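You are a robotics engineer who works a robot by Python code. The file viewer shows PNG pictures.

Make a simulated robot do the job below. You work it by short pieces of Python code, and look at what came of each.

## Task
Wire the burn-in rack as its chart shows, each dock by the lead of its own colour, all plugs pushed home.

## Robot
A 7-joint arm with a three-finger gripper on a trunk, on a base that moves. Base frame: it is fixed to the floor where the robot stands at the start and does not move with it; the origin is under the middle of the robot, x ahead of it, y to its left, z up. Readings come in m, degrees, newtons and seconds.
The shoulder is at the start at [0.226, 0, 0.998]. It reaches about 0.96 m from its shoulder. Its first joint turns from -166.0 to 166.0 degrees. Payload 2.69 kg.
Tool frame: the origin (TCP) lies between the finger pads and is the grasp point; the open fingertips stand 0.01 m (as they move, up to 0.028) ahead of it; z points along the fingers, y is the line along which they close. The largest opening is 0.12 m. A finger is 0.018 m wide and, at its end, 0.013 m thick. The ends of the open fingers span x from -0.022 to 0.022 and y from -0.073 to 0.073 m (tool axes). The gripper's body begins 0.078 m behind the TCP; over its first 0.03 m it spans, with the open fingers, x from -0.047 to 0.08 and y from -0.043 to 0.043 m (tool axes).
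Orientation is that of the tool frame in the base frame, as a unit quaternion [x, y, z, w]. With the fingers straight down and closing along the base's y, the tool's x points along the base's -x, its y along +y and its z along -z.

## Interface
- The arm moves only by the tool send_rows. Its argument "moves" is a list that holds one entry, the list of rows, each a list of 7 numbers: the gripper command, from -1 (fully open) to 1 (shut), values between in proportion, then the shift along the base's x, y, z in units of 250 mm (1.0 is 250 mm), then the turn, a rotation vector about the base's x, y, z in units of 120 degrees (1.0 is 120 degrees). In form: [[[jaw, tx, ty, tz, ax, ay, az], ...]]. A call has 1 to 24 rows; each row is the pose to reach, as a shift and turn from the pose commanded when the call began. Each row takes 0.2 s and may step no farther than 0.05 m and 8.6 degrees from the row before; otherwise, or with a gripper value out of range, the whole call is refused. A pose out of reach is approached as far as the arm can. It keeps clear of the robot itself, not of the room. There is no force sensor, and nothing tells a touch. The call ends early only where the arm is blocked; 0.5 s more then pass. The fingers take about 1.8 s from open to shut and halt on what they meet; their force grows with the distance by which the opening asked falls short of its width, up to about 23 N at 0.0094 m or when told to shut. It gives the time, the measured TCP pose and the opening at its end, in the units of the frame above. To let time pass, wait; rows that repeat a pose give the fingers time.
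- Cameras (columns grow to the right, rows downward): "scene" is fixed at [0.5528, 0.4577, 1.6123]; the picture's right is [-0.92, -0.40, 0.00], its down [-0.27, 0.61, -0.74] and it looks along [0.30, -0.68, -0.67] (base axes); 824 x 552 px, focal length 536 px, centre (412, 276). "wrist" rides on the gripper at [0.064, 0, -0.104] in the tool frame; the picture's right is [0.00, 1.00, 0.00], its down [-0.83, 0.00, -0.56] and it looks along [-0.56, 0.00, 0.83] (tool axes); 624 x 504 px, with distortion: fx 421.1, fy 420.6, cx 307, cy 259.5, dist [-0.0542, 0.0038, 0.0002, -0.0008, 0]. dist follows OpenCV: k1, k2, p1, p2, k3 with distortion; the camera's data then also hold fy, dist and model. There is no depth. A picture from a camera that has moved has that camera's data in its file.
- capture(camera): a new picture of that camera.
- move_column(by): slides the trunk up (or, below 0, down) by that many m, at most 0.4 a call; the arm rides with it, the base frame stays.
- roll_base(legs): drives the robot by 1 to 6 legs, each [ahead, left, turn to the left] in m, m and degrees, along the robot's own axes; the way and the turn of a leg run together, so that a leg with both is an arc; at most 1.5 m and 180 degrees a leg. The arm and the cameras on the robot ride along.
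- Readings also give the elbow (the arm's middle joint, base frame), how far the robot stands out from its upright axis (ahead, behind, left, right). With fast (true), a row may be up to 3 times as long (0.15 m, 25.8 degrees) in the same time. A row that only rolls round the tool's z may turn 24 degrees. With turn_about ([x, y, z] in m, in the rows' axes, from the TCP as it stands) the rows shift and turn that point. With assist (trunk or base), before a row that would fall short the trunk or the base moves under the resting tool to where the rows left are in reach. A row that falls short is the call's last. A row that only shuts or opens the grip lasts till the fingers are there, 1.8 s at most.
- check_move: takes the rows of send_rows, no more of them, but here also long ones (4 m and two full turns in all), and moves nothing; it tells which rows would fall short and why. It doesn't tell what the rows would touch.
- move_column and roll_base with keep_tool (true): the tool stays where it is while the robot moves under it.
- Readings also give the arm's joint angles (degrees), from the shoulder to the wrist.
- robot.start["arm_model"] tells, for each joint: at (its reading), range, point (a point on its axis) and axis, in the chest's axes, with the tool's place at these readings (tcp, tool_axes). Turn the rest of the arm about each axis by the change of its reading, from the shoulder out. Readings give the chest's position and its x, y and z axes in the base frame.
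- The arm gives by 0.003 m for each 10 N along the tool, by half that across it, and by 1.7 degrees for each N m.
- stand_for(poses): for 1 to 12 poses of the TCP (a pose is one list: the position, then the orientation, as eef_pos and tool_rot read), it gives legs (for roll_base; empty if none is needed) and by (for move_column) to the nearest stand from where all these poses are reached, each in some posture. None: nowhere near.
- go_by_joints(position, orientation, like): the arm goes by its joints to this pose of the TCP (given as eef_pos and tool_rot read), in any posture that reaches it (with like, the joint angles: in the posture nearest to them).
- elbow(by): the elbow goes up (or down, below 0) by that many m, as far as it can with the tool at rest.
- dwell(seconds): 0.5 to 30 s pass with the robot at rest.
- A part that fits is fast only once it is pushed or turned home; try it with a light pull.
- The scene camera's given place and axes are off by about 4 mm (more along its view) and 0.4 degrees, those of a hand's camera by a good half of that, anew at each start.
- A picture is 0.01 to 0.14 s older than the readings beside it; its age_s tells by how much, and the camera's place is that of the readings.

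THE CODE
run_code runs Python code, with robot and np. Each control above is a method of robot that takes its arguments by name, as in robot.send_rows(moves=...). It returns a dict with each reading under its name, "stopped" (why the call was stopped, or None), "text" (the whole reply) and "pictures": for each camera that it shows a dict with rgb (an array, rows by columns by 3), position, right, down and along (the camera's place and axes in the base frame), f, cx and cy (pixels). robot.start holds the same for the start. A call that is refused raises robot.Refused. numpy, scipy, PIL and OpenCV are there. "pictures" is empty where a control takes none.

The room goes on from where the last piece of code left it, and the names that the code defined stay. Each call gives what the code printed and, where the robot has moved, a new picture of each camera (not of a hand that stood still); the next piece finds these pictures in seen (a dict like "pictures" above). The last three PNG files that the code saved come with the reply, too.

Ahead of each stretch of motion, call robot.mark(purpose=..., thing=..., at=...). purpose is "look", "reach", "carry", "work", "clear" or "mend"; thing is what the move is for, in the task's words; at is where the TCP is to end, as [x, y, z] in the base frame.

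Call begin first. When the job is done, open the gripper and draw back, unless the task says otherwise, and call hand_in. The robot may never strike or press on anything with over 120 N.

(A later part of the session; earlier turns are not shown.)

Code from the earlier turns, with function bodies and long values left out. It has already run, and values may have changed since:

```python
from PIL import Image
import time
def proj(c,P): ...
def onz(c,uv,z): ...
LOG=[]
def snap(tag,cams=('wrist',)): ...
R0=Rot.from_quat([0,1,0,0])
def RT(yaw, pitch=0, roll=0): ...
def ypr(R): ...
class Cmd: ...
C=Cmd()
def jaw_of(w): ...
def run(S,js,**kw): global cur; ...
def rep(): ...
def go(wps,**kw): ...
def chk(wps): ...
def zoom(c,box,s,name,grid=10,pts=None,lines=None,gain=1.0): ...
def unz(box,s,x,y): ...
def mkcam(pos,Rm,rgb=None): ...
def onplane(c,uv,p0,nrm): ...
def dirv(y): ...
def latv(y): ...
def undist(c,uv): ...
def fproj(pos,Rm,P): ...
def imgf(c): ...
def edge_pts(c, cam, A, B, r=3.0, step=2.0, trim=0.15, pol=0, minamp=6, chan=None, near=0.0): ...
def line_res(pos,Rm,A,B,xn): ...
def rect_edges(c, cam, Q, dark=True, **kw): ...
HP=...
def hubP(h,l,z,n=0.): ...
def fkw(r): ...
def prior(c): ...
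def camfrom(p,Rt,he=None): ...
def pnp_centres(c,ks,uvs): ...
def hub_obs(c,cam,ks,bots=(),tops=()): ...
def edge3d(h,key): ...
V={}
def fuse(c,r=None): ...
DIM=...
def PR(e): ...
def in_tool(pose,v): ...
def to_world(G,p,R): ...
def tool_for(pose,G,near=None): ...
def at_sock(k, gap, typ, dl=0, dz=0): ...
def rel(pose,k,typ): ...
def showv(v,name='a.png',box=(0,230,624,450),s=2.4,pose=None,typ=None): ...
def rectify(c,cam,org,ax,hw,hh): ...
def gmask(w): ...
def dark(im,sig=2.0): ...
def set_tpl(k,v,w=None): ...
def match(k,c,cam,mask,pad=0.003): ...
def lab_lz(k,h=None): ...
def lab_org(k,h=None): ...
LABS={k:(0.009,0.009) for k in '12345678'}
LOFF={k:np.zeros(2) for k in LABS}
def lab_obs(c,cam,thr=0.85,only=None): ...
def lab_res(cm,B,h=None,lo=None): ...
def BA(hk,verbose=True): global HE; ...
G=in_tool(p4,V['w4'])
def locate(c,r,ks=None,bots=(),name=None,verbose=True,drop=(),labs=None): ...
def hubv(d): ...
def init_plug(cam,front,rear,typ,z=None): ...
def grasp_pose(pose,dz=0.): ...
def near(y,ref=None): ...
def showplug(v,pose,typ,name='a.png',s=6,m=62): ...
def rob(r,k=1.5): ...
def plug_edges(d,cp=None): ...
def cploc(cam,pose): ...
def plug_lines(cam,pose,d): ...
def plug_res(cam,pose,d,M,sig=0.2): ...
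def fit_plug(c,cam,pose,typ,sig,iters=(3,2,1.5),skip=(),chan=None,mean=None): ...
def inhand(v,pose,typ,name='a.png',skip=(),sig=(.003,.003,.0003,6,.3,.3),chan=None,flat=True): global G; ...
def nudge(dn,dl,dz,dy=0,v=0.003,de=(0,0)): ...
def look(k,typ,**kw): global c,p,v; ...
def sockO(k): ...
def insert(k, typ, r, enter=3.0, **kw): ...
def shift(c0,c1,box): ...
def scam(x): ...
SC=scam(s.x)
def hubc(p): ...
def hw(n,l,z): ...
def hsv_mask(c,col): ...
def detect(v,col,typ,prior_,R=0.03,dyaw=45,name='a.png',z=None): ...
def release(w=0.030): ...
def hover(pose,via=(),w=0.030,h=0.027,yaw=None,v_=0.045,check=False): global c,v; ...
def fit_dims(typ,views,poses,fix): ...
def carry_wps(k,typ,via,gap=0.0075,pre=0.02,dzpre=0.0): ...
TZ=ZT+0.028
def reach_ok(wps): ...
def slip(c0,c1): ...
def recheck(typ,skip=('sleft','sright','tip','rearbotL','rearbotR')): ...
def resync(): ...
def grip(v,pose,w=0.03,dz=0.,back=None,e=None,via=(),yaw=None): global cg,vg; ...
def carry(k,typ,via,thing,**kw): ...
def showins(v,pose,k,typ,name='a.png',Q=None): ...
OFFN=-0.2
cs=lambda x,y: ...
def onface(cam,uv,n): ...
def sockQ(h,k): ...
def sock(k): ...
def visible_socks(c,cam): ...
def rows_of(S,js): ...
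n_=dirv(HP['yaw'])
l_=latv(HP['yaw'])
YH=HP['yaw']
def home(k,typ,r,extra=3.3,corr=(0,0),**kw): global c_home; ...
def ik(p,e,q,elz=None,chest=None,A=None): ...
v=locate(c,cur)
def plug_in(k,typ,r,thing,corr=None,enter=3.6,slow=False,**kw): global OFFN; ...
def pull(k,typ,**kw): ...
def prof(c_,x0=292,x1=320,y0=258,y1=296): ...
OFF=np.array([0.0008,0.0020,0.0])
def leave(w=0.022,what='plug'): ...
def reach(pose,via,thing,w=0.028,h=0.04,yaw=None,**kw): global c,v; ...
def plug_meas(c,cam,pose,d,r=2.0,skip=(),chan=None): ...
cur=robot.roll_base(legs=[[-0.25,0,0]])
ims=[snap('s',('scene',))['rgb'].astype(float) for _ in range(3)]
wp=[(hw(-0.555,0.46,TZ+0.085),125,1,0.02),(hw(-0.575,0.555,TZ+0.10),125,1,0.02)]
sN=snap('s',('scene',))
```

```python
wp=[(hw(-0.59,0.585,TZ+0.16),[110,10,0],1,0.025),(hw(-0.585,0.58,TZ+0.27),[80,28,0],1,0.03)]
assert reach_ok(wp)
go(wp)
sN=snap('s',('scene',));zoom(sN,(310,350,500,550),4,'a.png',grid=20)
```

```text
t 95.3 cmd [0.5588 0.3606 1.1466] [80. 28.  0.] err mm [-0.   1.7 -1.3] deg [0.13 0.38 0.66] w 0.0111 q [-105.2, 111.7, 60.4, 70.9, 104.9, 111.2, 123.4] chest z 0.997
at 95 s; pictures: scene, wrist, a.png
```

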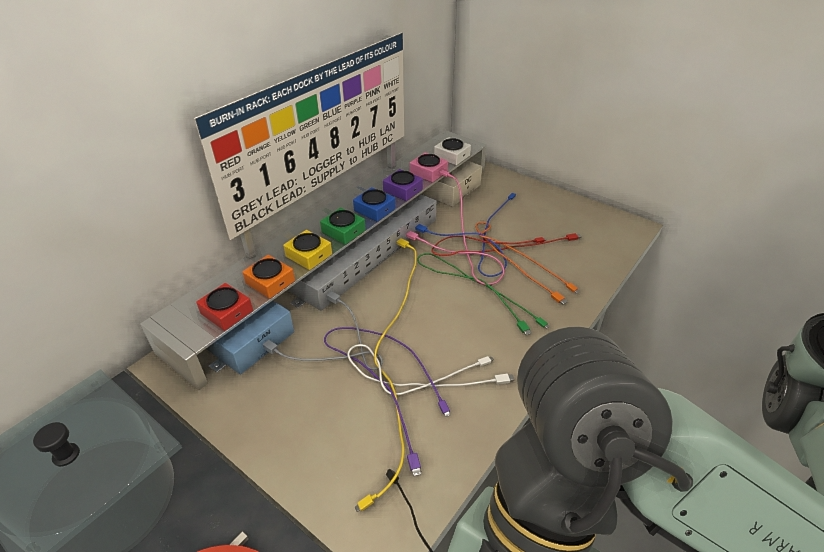

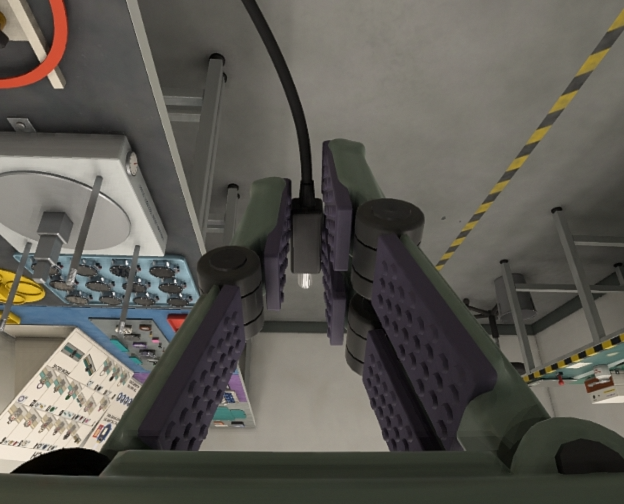

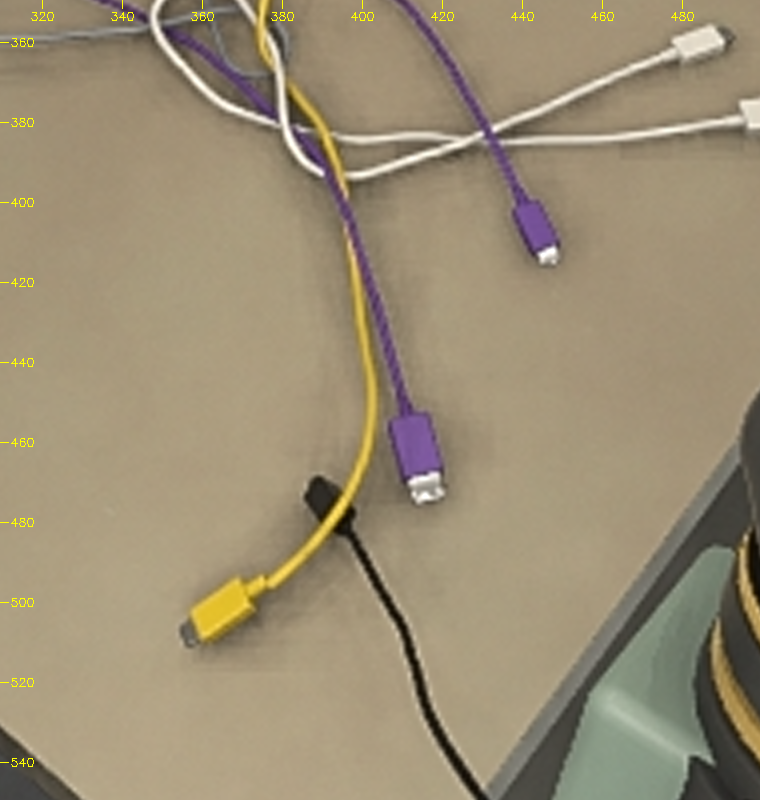

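```python
wp=[(hw(-0.58,0.57,1.225),[72,42,0],1,0.025)]
assert reach_ok(wp)
go(wp)
sN=snap('s',('scene',));zoom(sN,(310,400,500,550),3,'a.png',grid=20)
```

```text
t 97.2 cmd [0.5614 0.3497 1.225 ] [72. 42.  0.] err mm [ 1.9  0.9 -0.8] deg [-0.02  0.27  0.61] w 0.0111 q [-105.5, 111.8, 50.3, 76.4, 115.9, 109.8, 131.3] chest z 0.9968
at 97 s; pictures: scene, wrist, a.png
```

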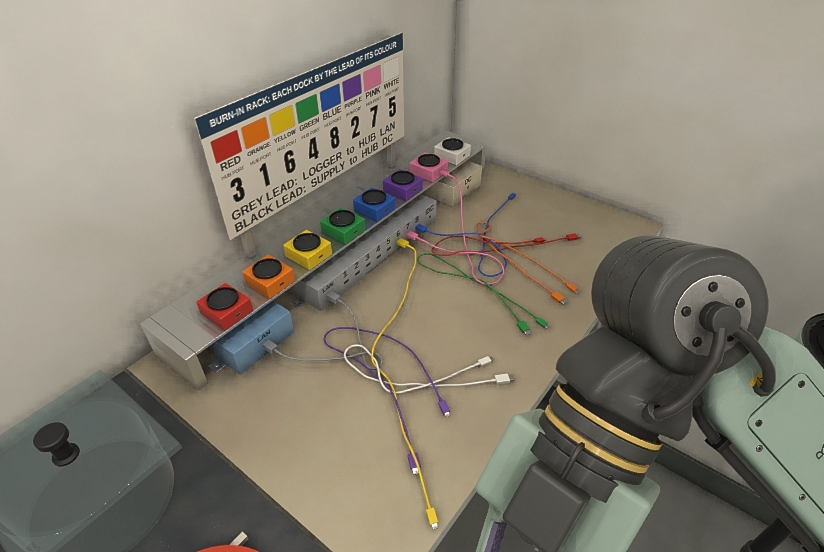

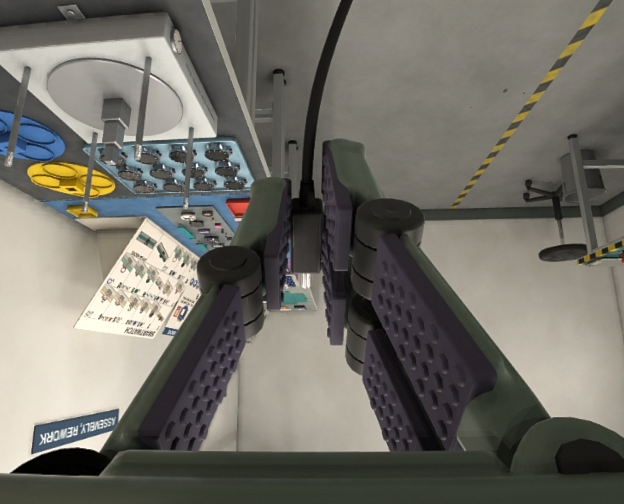

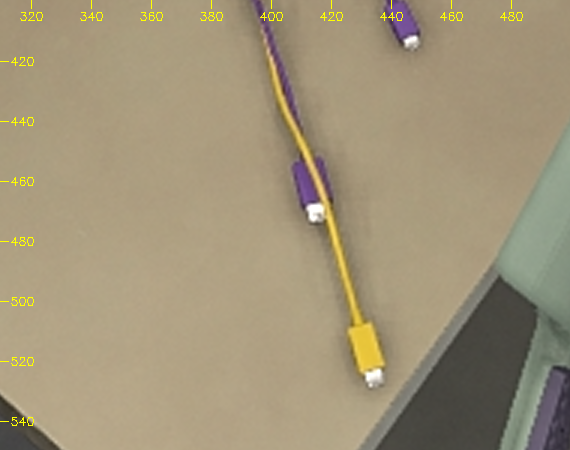

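```python
wp=[(hw(-0.56,0.53,1.30),[62,58,0],1,0.035),(hw(-0.50,0.42,1.35),[45,66,0],1,0.035),(hw(-0.41,0.22,1.35),[15,66,0],1,0.035),(hw(-0.37,0.07,1.35),[-10,66,0],1,0.025)]
q=np.array(cur['joint angles'])
for w_ in wp:
    q,e,el=ik(w_[0],w_[1],q,116);print(np.round(q),round(e,3))
ok=reach_ok(wp);print(ok)
if ok:
    robot.mark(purpose='carry',thing='black lead, first plug to hub DC',at=[float(x) for x in hw(-0.04,-0.168,0.899)])
    go(wp)
```

```text
[-112.  116.   46.   87.  114.   99.  133.] 0.0
[-108.  116.   35.   96.  111.   99.  134.] 0.0
[-90. 116.  27. 104. 100. 101. 131.] 0.0
[-74. 116.  25. 105.  95.  97. 133.] 0.0
True
t 104.1 cmd [ 0.6477 -0.1857  1.35  ] [-10.  66.   0.] err mm [ 0.8  2.4 -0.9] deg [-0.34  0.3   0.73] w 0.0111 q [-70.9, 114.1, 24.3, 106.0, 97.7, 99.8, 133.5] chest z 0.9982
at 104 s; pictures: scene, wrist
```

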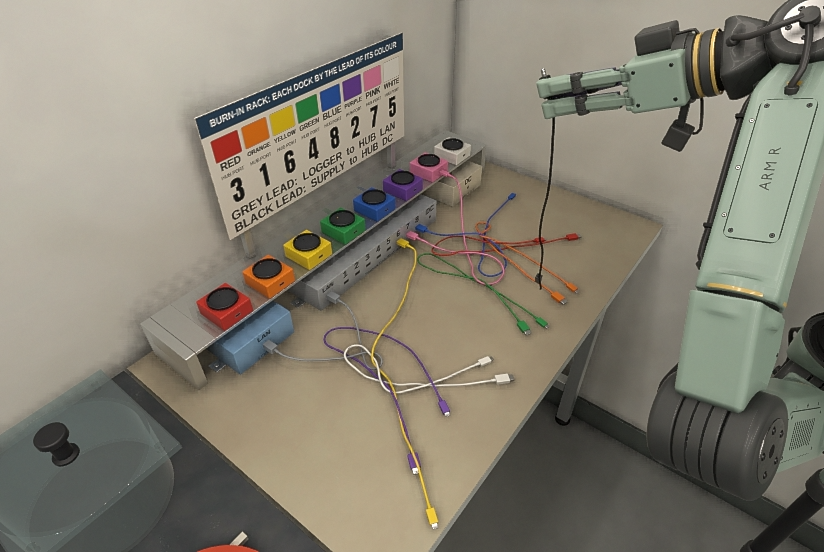

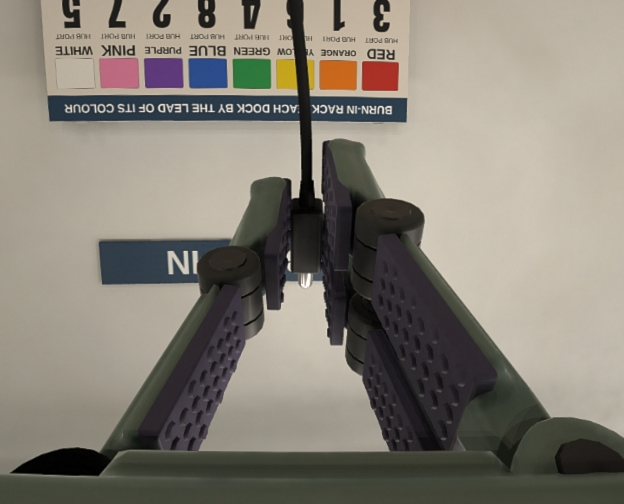

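```python
def resync(keep_tilt=False):
    c_=snap('sync');p_,R_=fuse(c_,cur);C.p=p_-OFF;e=ypr(R_);e[0]=near(e[0])
    C.e=np.array([e[0],C.e[1],C.e[2]]);print('resync',C.p,e,cur['robot x, y, heading'],hubc(C.p));return c_
h0=np.degrees(np.arctan2(*np.array(cur['chest axes'])[0][1::-1]));e0=C.e.copy()
cur=robot.roll_base(legs=[[0.155,0,0]]);print(cur['stopped']);c=resync()
h1=np.degrees(np.arctan2(*np.array(cur['chest axes'])[0][1::-1]));C.e=e0+[h1-h0,0,0];print(C.e)
tip=C.p+RT(*C.e).apply([0.01,0,0.025]);print([proj(SC,[tip[0],tip[1],z]) for z in (0.87,0.89,0.91)])
fr=[]
for i in range(6):
    fr.append(zoom(snap('s',('scene',)),(400,230,540,370),1.6,None,grid=50));time.sleep(0.15)
Image.fromarray(np.hstack(fr)).save('a.png')
```

```text
None
resync [ 0.7975 -0.2215  1.35  ] [-10.0219  66.3044   0.6529] [0.1684, -0.1473, -14.2] [-0.2159  0.0704  0.476 ]
[-9.9055 66.      0.    ]
[array([438.1243, 311.8431]), array([438.4319, 304.4661]), array([438.7476, 296.8941])]
at 109 s; pictures: scene, wrist, a.png
```

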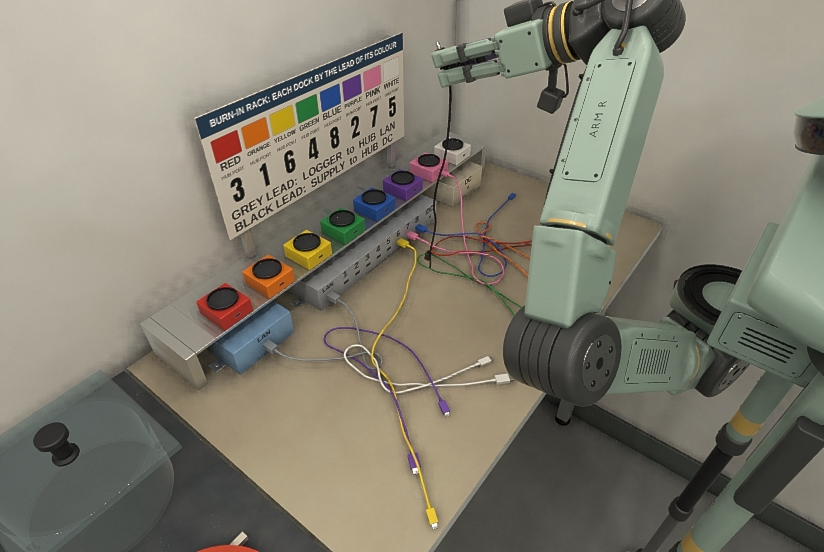

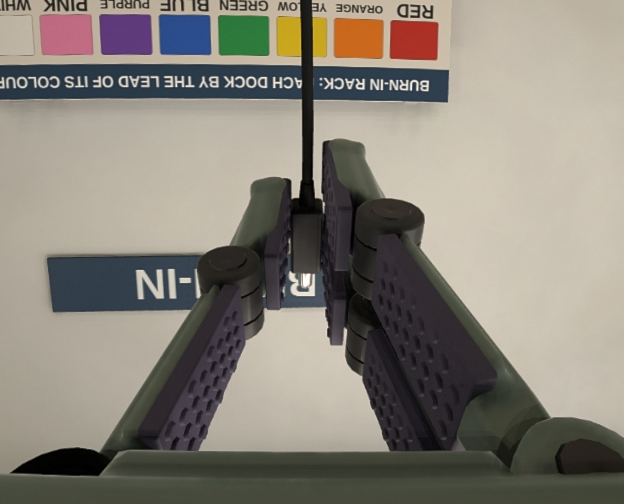

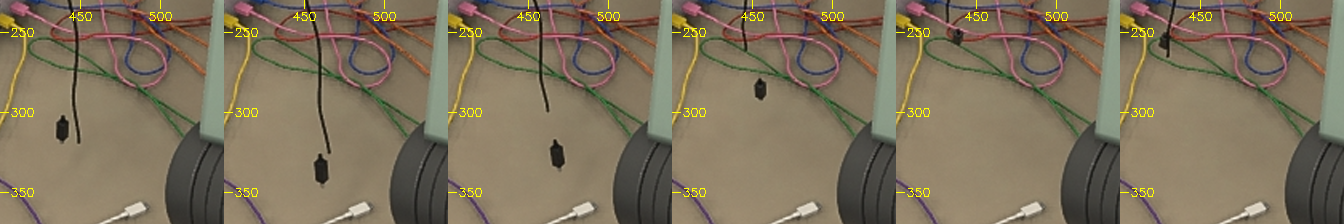

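```python
robot.mark(purpose='carry',thing='black lead, first plug to hub DC',at=[float(x) for x in hw(-0.04,-0.168,0.899)])
go([(C.p+[0,0,-0.028],C.e,1,0.012),(C.p+[0,0,-0.062],C.e,1,0.0035),(C.p+[0,0,-0.085]-0.01*l_,C.e,1,0.008)])
sN=snap('s',('scene',));zoom(sN,(380,230,540,380),4,'a.png',grid=20)
```

```text
t 112.6 cmd [ 0.7952 -0.2312  1.265 ] [-9.9055 66.      0.    ] err mm [ 1.7  1.6 -0.2] deg [-0.13  0.4   0.67] w 0.0111 q [-72.9, 105.4, 27.8, 122.0, 100.2, 98.0, 125.7] chest z 0.9987
at 113 s; pictures: scene, wrist, a.png
```

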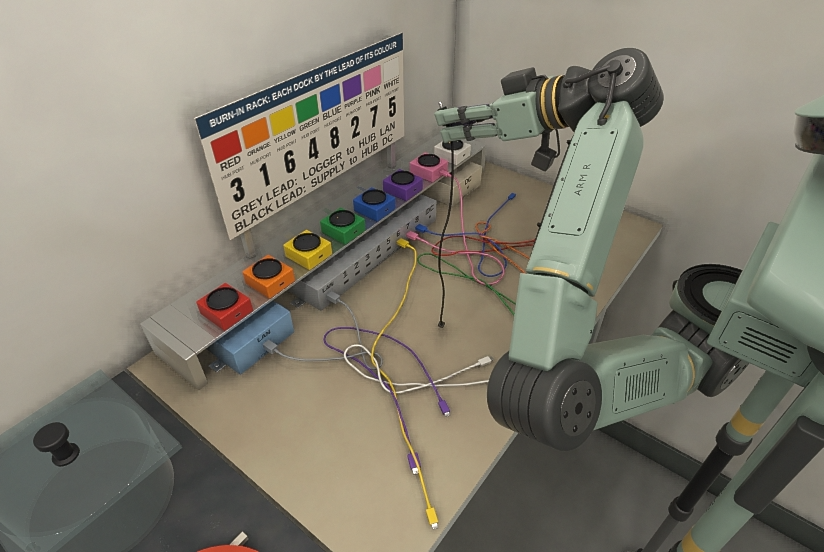

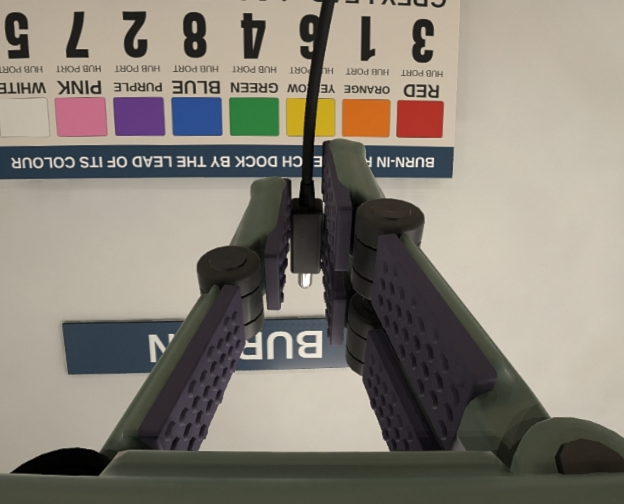

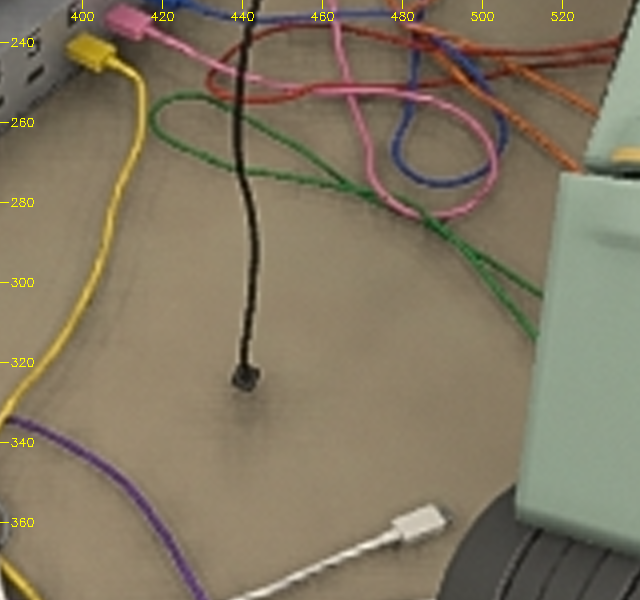

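```python
via=[(hw(-0.175,-0.13,1.235),[-13,58,0],1,0.04),(hw(-0.15,-0.165,1.12),[-13,35,0],1),(hw(-0.11,-0.17,0.975),[-13,5,0],1),(hw(-0.072,-0.168,0.925),[-13.6,0,0],1,0.03)]
r=carry('DC','D',via,'black lead, first plug to hub DC',pre=0.014,name='dc')
```

```text
t 116.7 cmd [ 0.9101 -0.4966  0.8983] [-13.9661   0.       0.    ] err mm [1.  2.1 0.2] deg [-0.29  0.4   0.51] w 0.0111 q [-22.2, 100.1, 82.5, 73.7, 82.9, 100.1, 127.3] chest z 0.9991
locate [] ['7', 'DC'] d mm [ 0.55 -0.44 -0.  ] deg [ 0.   -0.   -0.01] rms 0.06 off [1.35 2.03 0.15]
gap,lat,vert,yaw,pitch,roll [ 6.43 -0.11  0.18 -0.29  0.06  0.39]
at 117 s; pictures: scene, wrist, a.png
```

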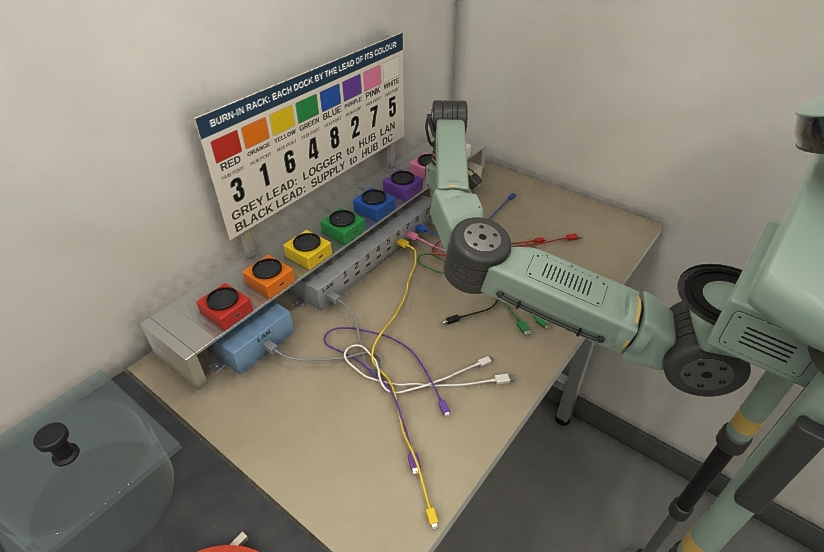

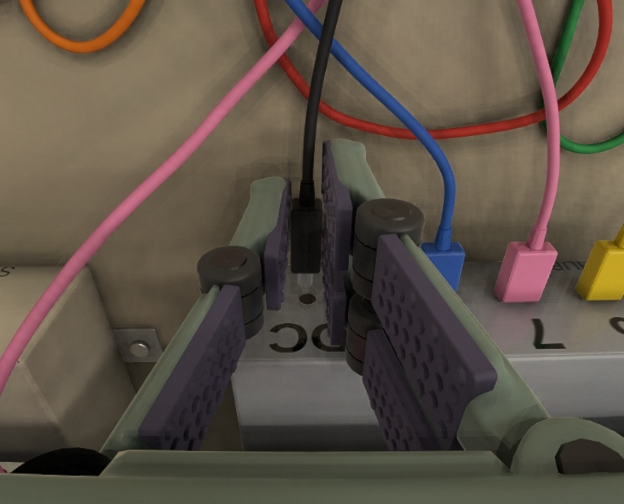

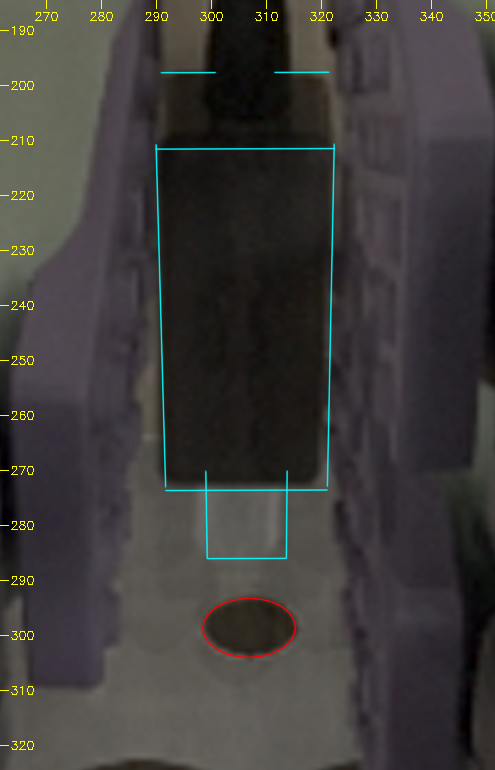

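```python
def refit_tool(c_,typ,sig=(.001,.001,.0002,3,.4,.3),skip=(),name=None):
    # refit the held plug in any picture, in a frame where the tool points straight down
    global G
    cam=mkcam(*camfrom(np.zeros(3),R0));p0=to_world(G,np.zeros(3),R0);m=p0.copy();m[4:]=0
    pf,e=fit_plug(c_,cam,p0,typ,sig,skip=skip,mean=m);vv=dict(c=c_,cam=cam,p=np.zeros(3),R=R0);G=in_tool(pf,vv)
    print('in hand',np.round(G[0]*1e3,2),np.round(pf[3:],2),'fit',round(e,2))
    if name: showplug(vv,pf,typ,name,s=5)
cs_=[q for q in LOG if q['tag']=='sync'][-1]
refit_tool(cs_,'D',skip=('reartop',),name='b.png')
p=to_world(G,v['p'],v['R']);r=rel(p,'DC','D');print(r);showins(v,p,'DC','D',Q=sockO('DC'))
```

```text
in hand [-24.39   0.29  24.61] [ 2.08 -0.03  0.2 ] fit 1.75
[6.3198 0.3052 0.062  1.4459 0.3868 0.6988]
at 117 s; pictures: b.png, a.png
```

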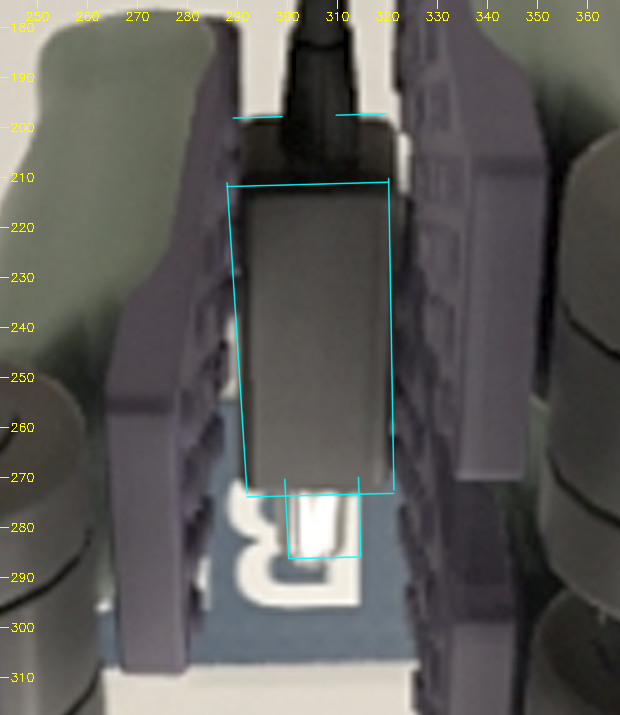

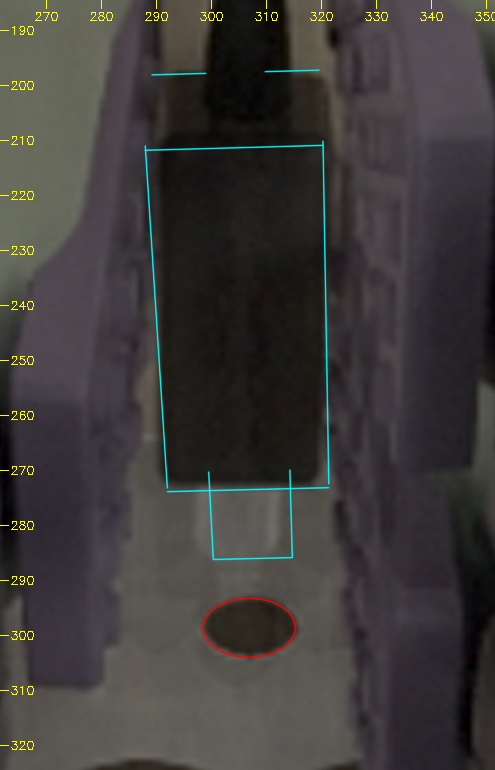

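```python
def manual_G(front_uv,yaw,typ,zt_):
    global G
    cam=mkcam(*camfrom(np.zeros(3),R0));q=onz(cam,front_uv,-zt_+DIM[typ]['H']/2)
    G=in_tool(np.r_[q[0],q[1],-zt_,yaw,0,0],dict(p=np.zeros(3),R=R0));print(np.round(G[0]*1e3,2))
manual_G((305.0,272.6),-1.1,'D',0.0245)
p=to_world(G,v['p'],v['R']);r=rel(p,'DC','D');print(r)
robot.mark(purpose='work',thing='black plug into hub DC',at=[float(x) for x in C.p+0.016*n_])
# turn about the tip, so the barrel is square to the face
dy=-r[3]*0.8;nudge(r[0]-1.2,-r[1]-np.radians(dy)*33.5,-0.1,dy)
r=look('DC','D')
```

```text
[-23.74  -0.31  24.5 ]
[ 6.9744 -0.8094  0.1612 -1.7359  0.3882  0.5205]
t 117.4 cmd [ 0.9157 -0.498   0.8982] [-12.5774   0.       0.    ] err mm [ 1.3  0.9 -1.1] deg [-0.28  0.4   0.51] w 0.0111 q [-21.5, 100.1, 82.8, 72.2, 83.1, 100.0, 126.9] chest z 0.9991
locate [] ['7', 'DC'] d mm [-0.18 -0.15 -0.2 ] deg [ 0.02 -0.   -0.02] rms 0.42 off [ 0.55  1.38 -0.79]
gap,lat,vert,yaw,pitch,roll [ 2.   -0.65 -0.87 -0.36  0.39  0.53]
at 117 s; pictures: scene, wrist, a.png
```

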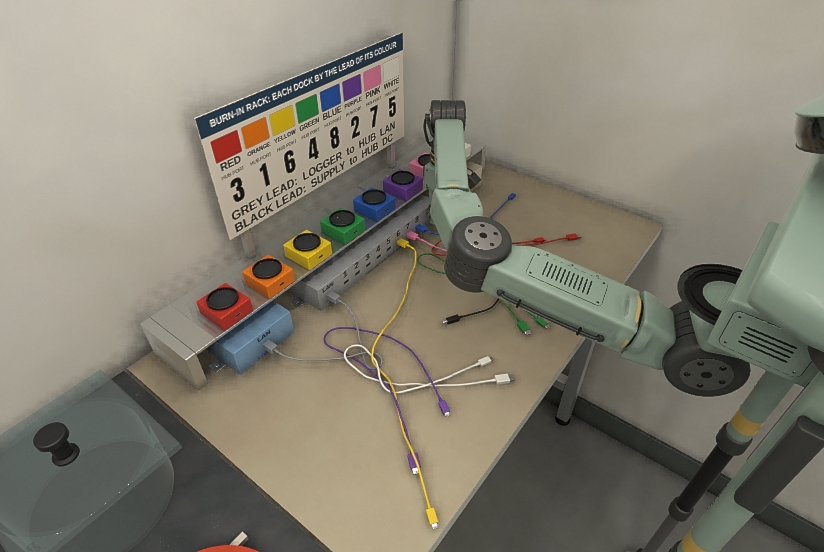

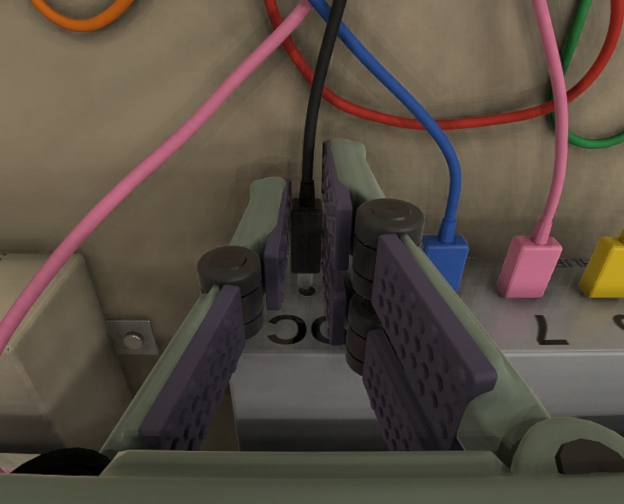

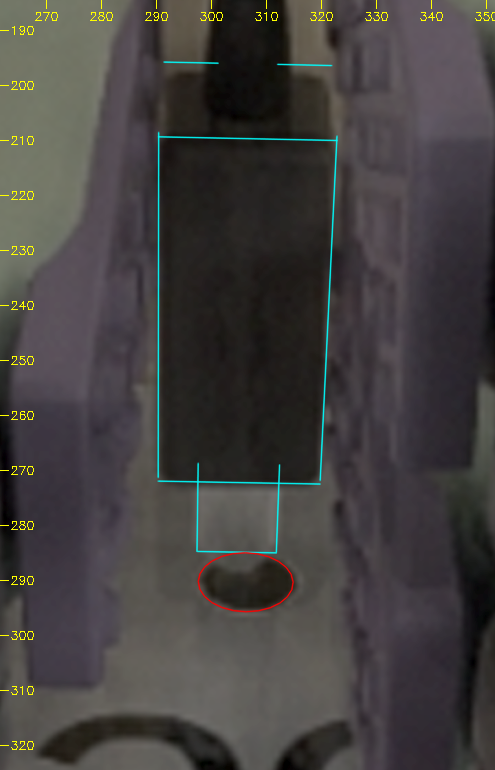

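```python
def plug_in(k,typ,r,thing,corr=None,enter=3.6,slow=False,vt=0.6,**kw):
    global OFFN
    if thing: robot.mark(purpose='work',thing=thing,at=[float(x) for x in C.p+(r[0]*1e-3+DIM[typ]['sl'])*n_])
    r=r.copy();OFFN=hubv(v['p']-C.p)[0]*1e3-(0 if slow else 0.6)
    if corr is not None: r[1:3]=corr
    r=insert(k,typ,r,enter=enter+(0 if slow else 0.4),drop=[(k,i) for i in range(4)],**kw)
    if r[0]<-1.2 and abs(r[1])<0.9 and abs(r[2]-vt)<0.9: r=home(k,typ,r,corr=(r[1]*0.6,0),**kw)
    else: print('DID NOT ENTER')
    return r
r=plug_in('DC','D',r,None,corr=(-0.65,-0.9),enter=3.5,slow=True,vt=0.1)
```

```text
t 118.5 cmd [ 0.9216 -0.4987  0.8991] [-12.3256   0.       0.    ] err mm [ 0.3  2.2 -1.1] deg [-0.08  0.05  0.58] w 0.0111 q [-20.8, 100.1, 83.0, 70.4, 83.0, 100.2, 127.5] chest z 0.9991
locate [] ['7', 'DC'] d mm [-0.3  -0.88  0.02] deg [-0.  0.  0.] rms 0.1 off [-0.65  1.28 -0.93]
gap,lat,vert,yaw,pitch,roll [-2.55  0.2  -0.32  0.12  0.04  0.58]
t 119.8 cmd [ 0.9301 -0.5009  0.8991] [-12.3256   0.       0.    ] err mm [-2.1  1.4 -1.4] deg [-0.07 -0.42  0.65] w 0.0111 q [-19.4, 100.1, 83.4, 67.5, 83.1, 100.7, 129.1] chest z 0.9998
locate [] ['7'] d mm [-0.13  0.44  0.08] deg [ 0. -0.  0.] rms 0.02 off [-2.59  1.41 -0.67]
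gap,lat,vert,yaw,pitch,roll [-9.17  0.24 -0.32  0.13 -0.43  0.64]
press 21 N; shoulder gap 0.57
NOT HOME
at 120 s; pictures: scene, wrist, a.png
```

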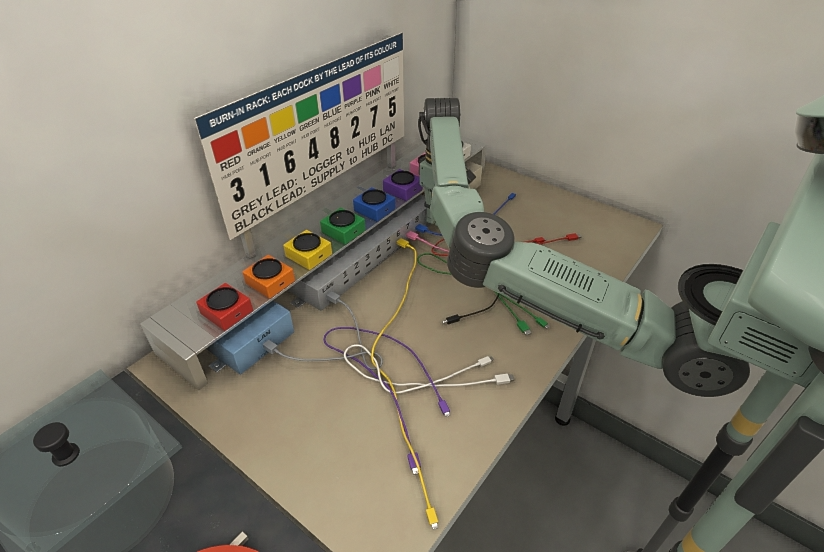

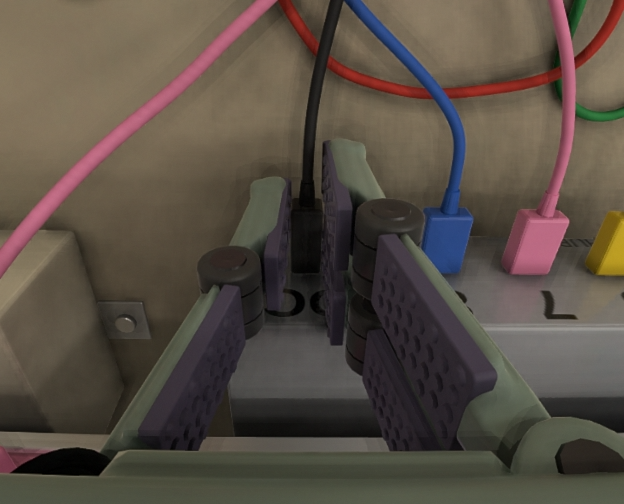

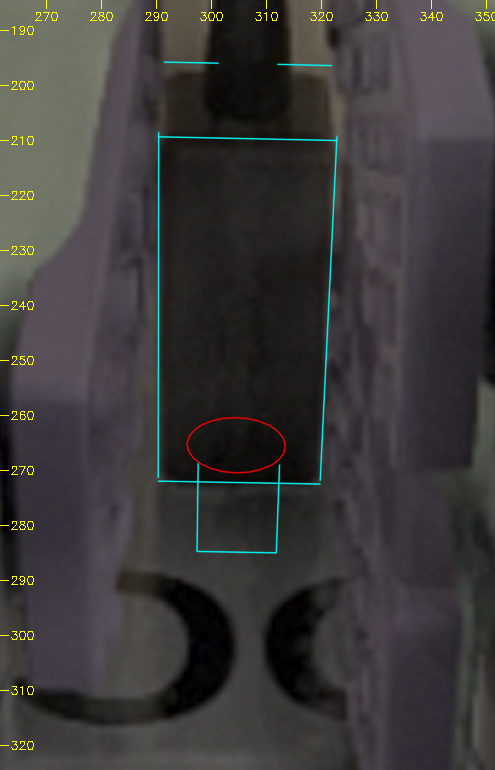

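```python
def confirm(k,typ,box=(284,280,326,320),more=1.0,**kw):
    global c,v
    c0=c;nudge(more,0,0);c=snap('so');v=locate(c,cur,**kw);s1=shift(c0,c,box)
    r=pull(k,typ,**kw);print('face shift px: pressed',np.round(s1,2),'pulled',np.round(shift(c0,c,box),2));return r
r=confirm('DC','D',(287,283,323,320))
```

```text
t 120.0 cmd [ 0.931  -0.5011  0.8991] [-12.3256   0.       0.    ] err mm [-3.   1.6 -1.4] deg [-0.07 -0.42  0.65] w 0.0111 q [-19.4, 100.1, 83.4, 67.5, 83.1, 100.7, 129.1] chest z 0.9998
locate [] ['7'] d mm [-0.1   0.44  0.12] deg [ 0. -0.  0.] rms 0.02 off [-3.54  1.39 -0.63]
t 120.8 cmd [ 0.9261 -0.4999  0.8991] [-12.3256   0.       0.    ] err mm [ 1.8  0.6 -1.7] deg [-0.19  0.06  0.47] w 0.0111 q [-20.1, 100.2, 83.2, 68.7, 83.3, 100.2, 128.5] chest z 0.9997
locate [] ['7'] d mm [-0.24  0.32 -0.06] deg [-0.  0.  0.] rms 0.02 off [ 1.24  1.58 -0.84]
gap,lat,vert,yaw,pitch,roll [-9.12  0.26 -0.22  0.01  0.05  0.47]
pull 5 N; shoulder gap 0.54
face shift px: pressed [ 0.03 -0.14] pulled [-0.17  0.32]
at 121 s; pictures: scene, wrist, a.png
```

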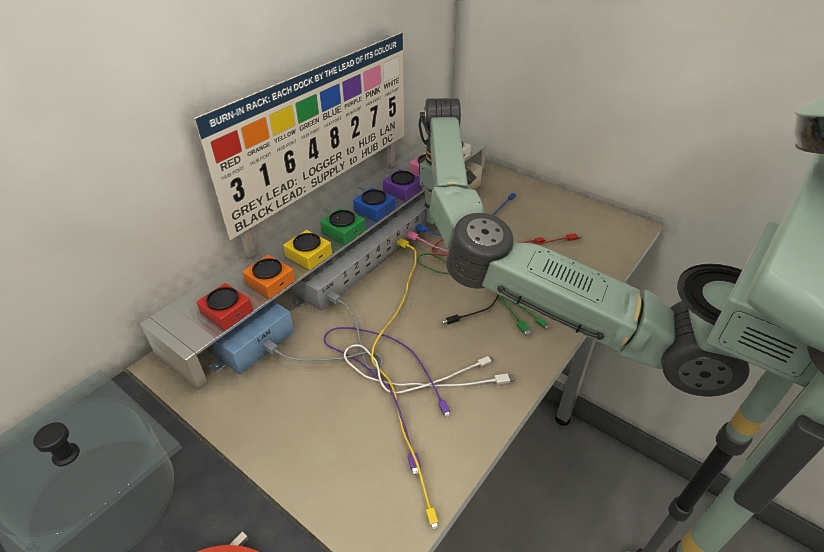

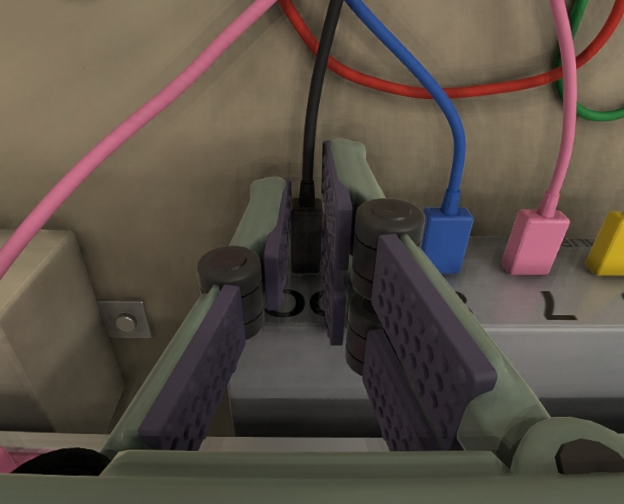

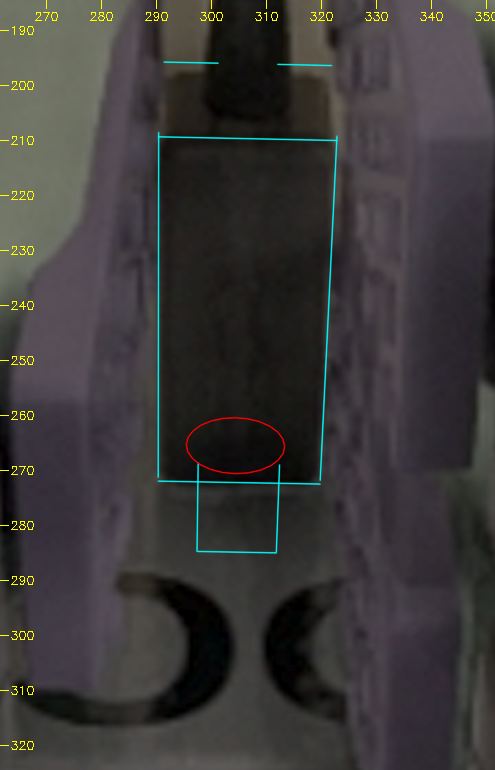

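```python
def lab_lz(k,h=None):
    h=h or HP
    return (h['log'] if k=='LOG' else h['sup'] if k=='SUP' else h['lan'] if k=='LAN' else -h['lan'] if k=='DC' else (4.5-int(k))*h['pitch']),0.0195
LABS['SUP']=(0.016,0.009);LOFF['SUP']=np.zeros(2);set_tpl('SUP',V['dk_pink'])
OFF=np.array([0.0008,0.0016,0.0])
sN=snap('s',('scene',))
pk=init_plug(SC,(445.5,320.3),(458.5,317),'D');print(pk,hubc(pk))
w0=leave(0.024,'black plug in hub DC')
reach(pk,[w0,(hw(-0.09,-0.12,0.95),YH+5,jaw_of(0.026))],'black lead, second plug',w=0.026,h=0.035)
pk=detect(v,'black','D',pk)
```

```text
[ 0.7975 -0.2199  0.8541 43.0887  0.      0.    ] [-0.2164  0.072  -0.0199]
t 124.4 cmd [ 0.779  -0.238   0.9122] [43.0887  0.      0.    ] err mm [ 1.8  3.3 -0.6] deg [-0.02  0.42  0.45] w 0.0263 q [-71.7, 106.3, 75.6, 119.3, 69.0, 94.6, 72.4] chest z 0.9995
locate [] [] d mm [0. 0. 0.] deg [0. 0. 0.] rms 0.0 off [1.44 3.78 0.03]
detect black D score 0.93 [ 0.7973 -0.2227  0.854  45.1302 -0.1159 -0.0852] fit 1.91 hub [-0.2158  0.0693]
at 124 s; pictures: scene, wrist, a.png
```

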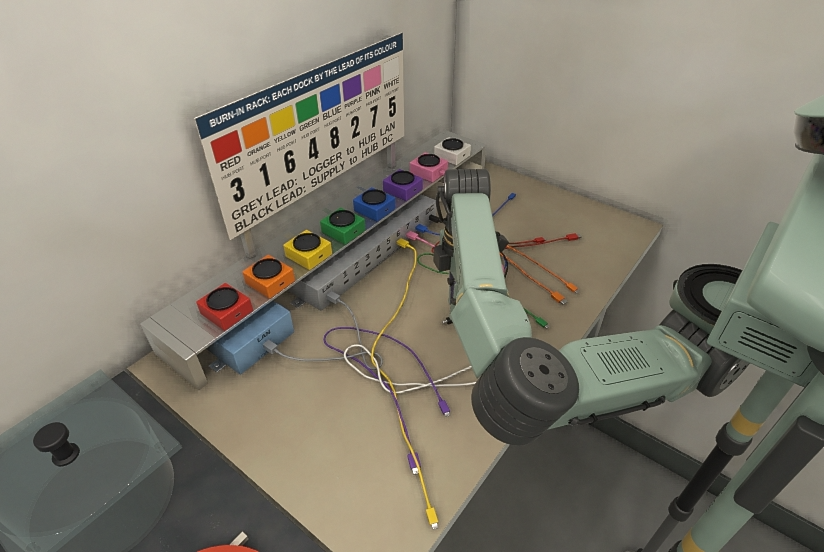

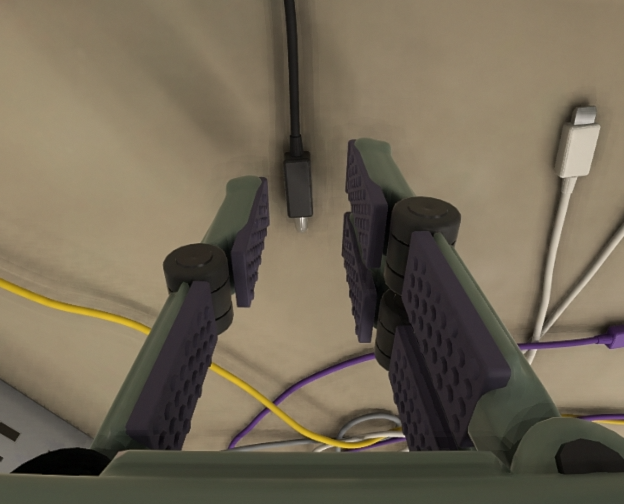

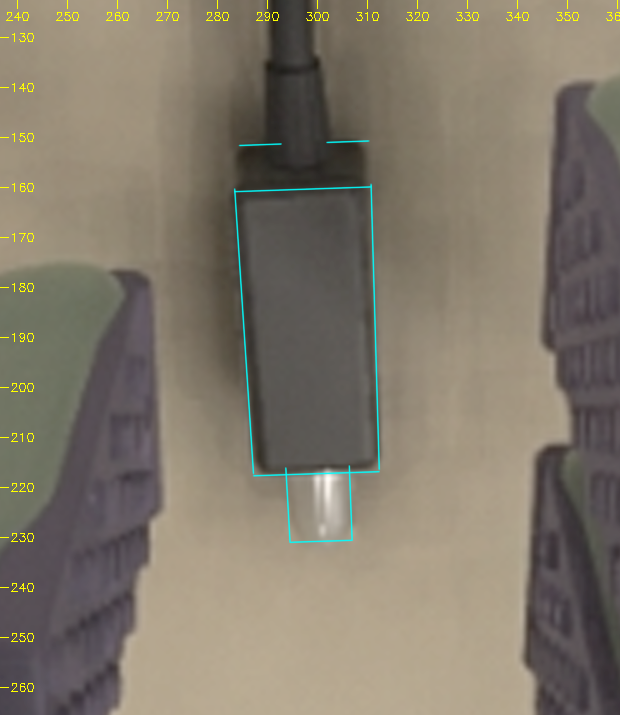

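```python
grip(v,pk,0.026,dz=0.0003);ph=inhand(vg,pk,'D','b.png',skip=('sleft','sright'))
if 22.6<-G[0][0]*1e3<26.5 and abs(cur['gripper_width']-0.011)<0.0008:
    r=carry('SUP','D',[(C.p+[0,0,0.035],C.e,1,0.025),(hw(-0.21,-0.08,TZ+0.085),10,1),(hw(-0.16,-0.27,TZ+0.08),YH,1),(hw(-0.085,-0.33,TZ+0.04),YH,1,0.035)],'black lead, second plug to supply',pre=0.016,name='sup')
```

```text
t 126.3 cmd [ 0.7787 -0.2423  0.8775] [45.1302  0.      0.    ] err mm [1.6 1.8 0.6] deg [-0.21  0.49  0.29] w 0.0111 q [-70.9, 104.5, 79.7, 121.3, 72.6, 91.6, 69.1] chest z 0.9995
locate [] [] d mm [0. 0. 0.] deg [0. 0. 0.] rms 0.0 off [1.87 1.52 0.37]
in hand [-24.16  -0.4   24.01] ypr [-1.19 -0.33 -0.28] z 0.00545 fit 2.29
t 130.2 cmd [ 0.8721 -0.6534  0.8979] [-12.4311   0.       0.    ] err mm [ 1.   2.3 -0.7] deg [0.03 0.39 0.62] w 0.0111 q [2.6, 102.8, 90.5, 51.4, 80.3, 97.9, 123.8] chest z 0.9995
locate [] ['SUP'] d mm [-0.57 -0.85 -0.35] deg [ 0.  0. -0.] rms 0.1 off [ 0.44  1.48 -0.63]
gap,lat,vert,yaw,pitch,roll [ 7.44 -0.1  -0.6   0.03  0.05  0.34]
at 130 s; pictures: scene, wrist, b.png, a.png
```

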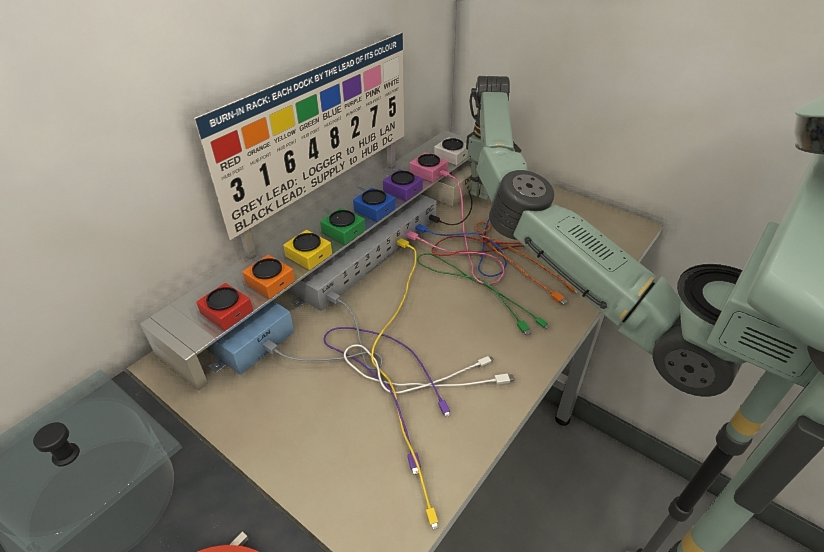

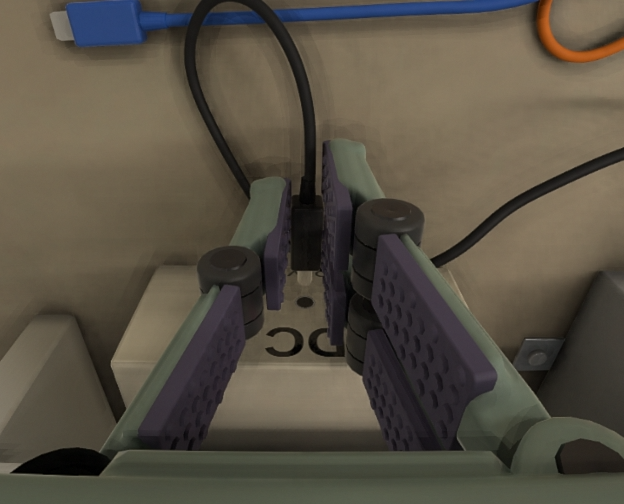

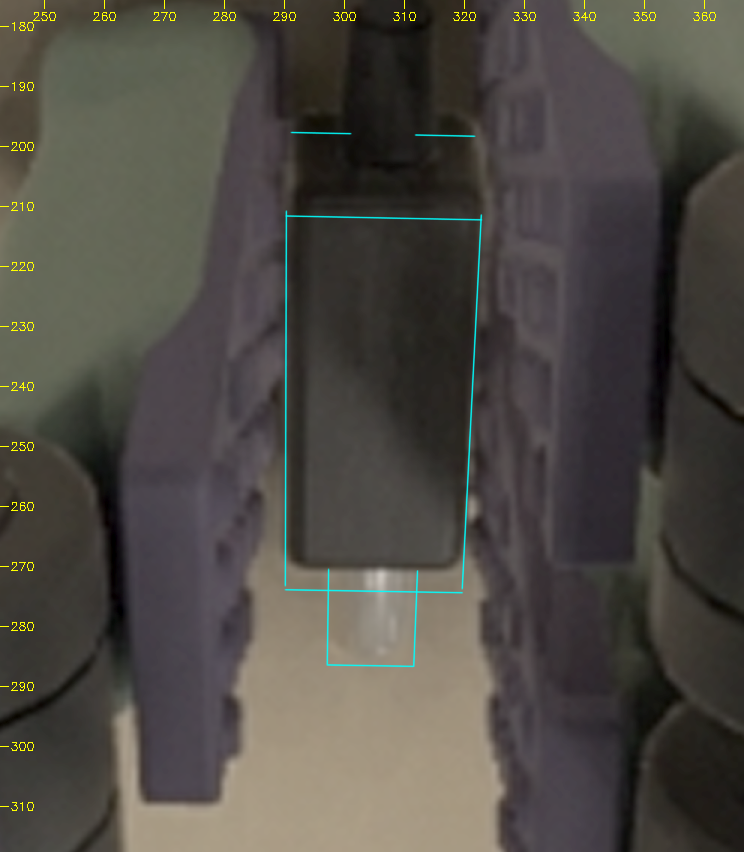

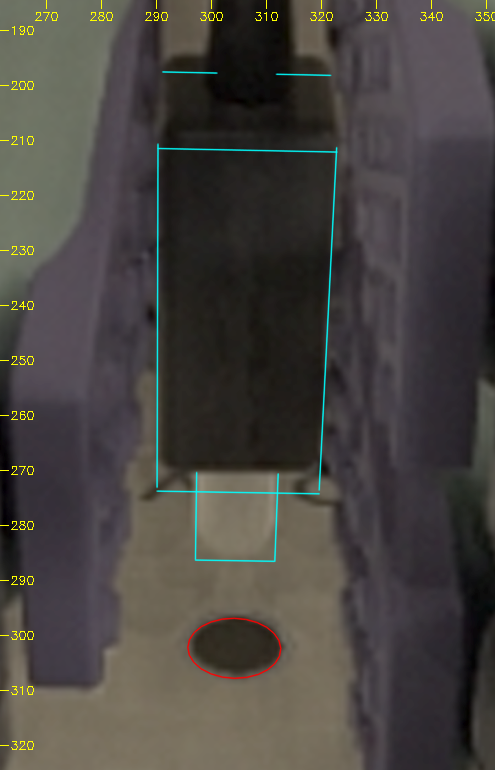

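```python
manual_G((304.8,270.8),-1.2,'D',0.0242)
p=to_world(G,v['p'],v['R']);r=rel(p,'SUP','D');print(r)
robot.mark(purpose='work',thing='black plug into supply DC',at=[float(x) for x in C.p+0.018*n_])
nudge(r[0]-1.0,-r[1],-r[2]-0.1);r=look('SUP','D')
```

```text
[-22.74  -0.38  24.2 ]
[ 8.8552 -0.113  -0.7403  0.0157  0.3795  0.6272]
t 131.1 cmd [ 0.8798 -0.6552  0.8985] [-12.4311   0.       0.    ] err mm [ 3.2  0.5 -1.4] deg [-0.09  0.28  0.61] w 0.0111 q [4.2, 102.7, 90.8, 47.7, 80.6, 98.3, 125.9] chest z 0.9995
locate [] ['SUP'] d mm [-0.56  0.06 -0.49] deg [ 0.  0. -0.] rms 0.07 off [ 1.45  1.23 -0.72]
gap,lat,vert,yaw,pitch,roll [ 0.03 -0.32 -0.26 -0.1   0.27  0.61]
at 131 s; pictures: scene, wrist, a.png
```

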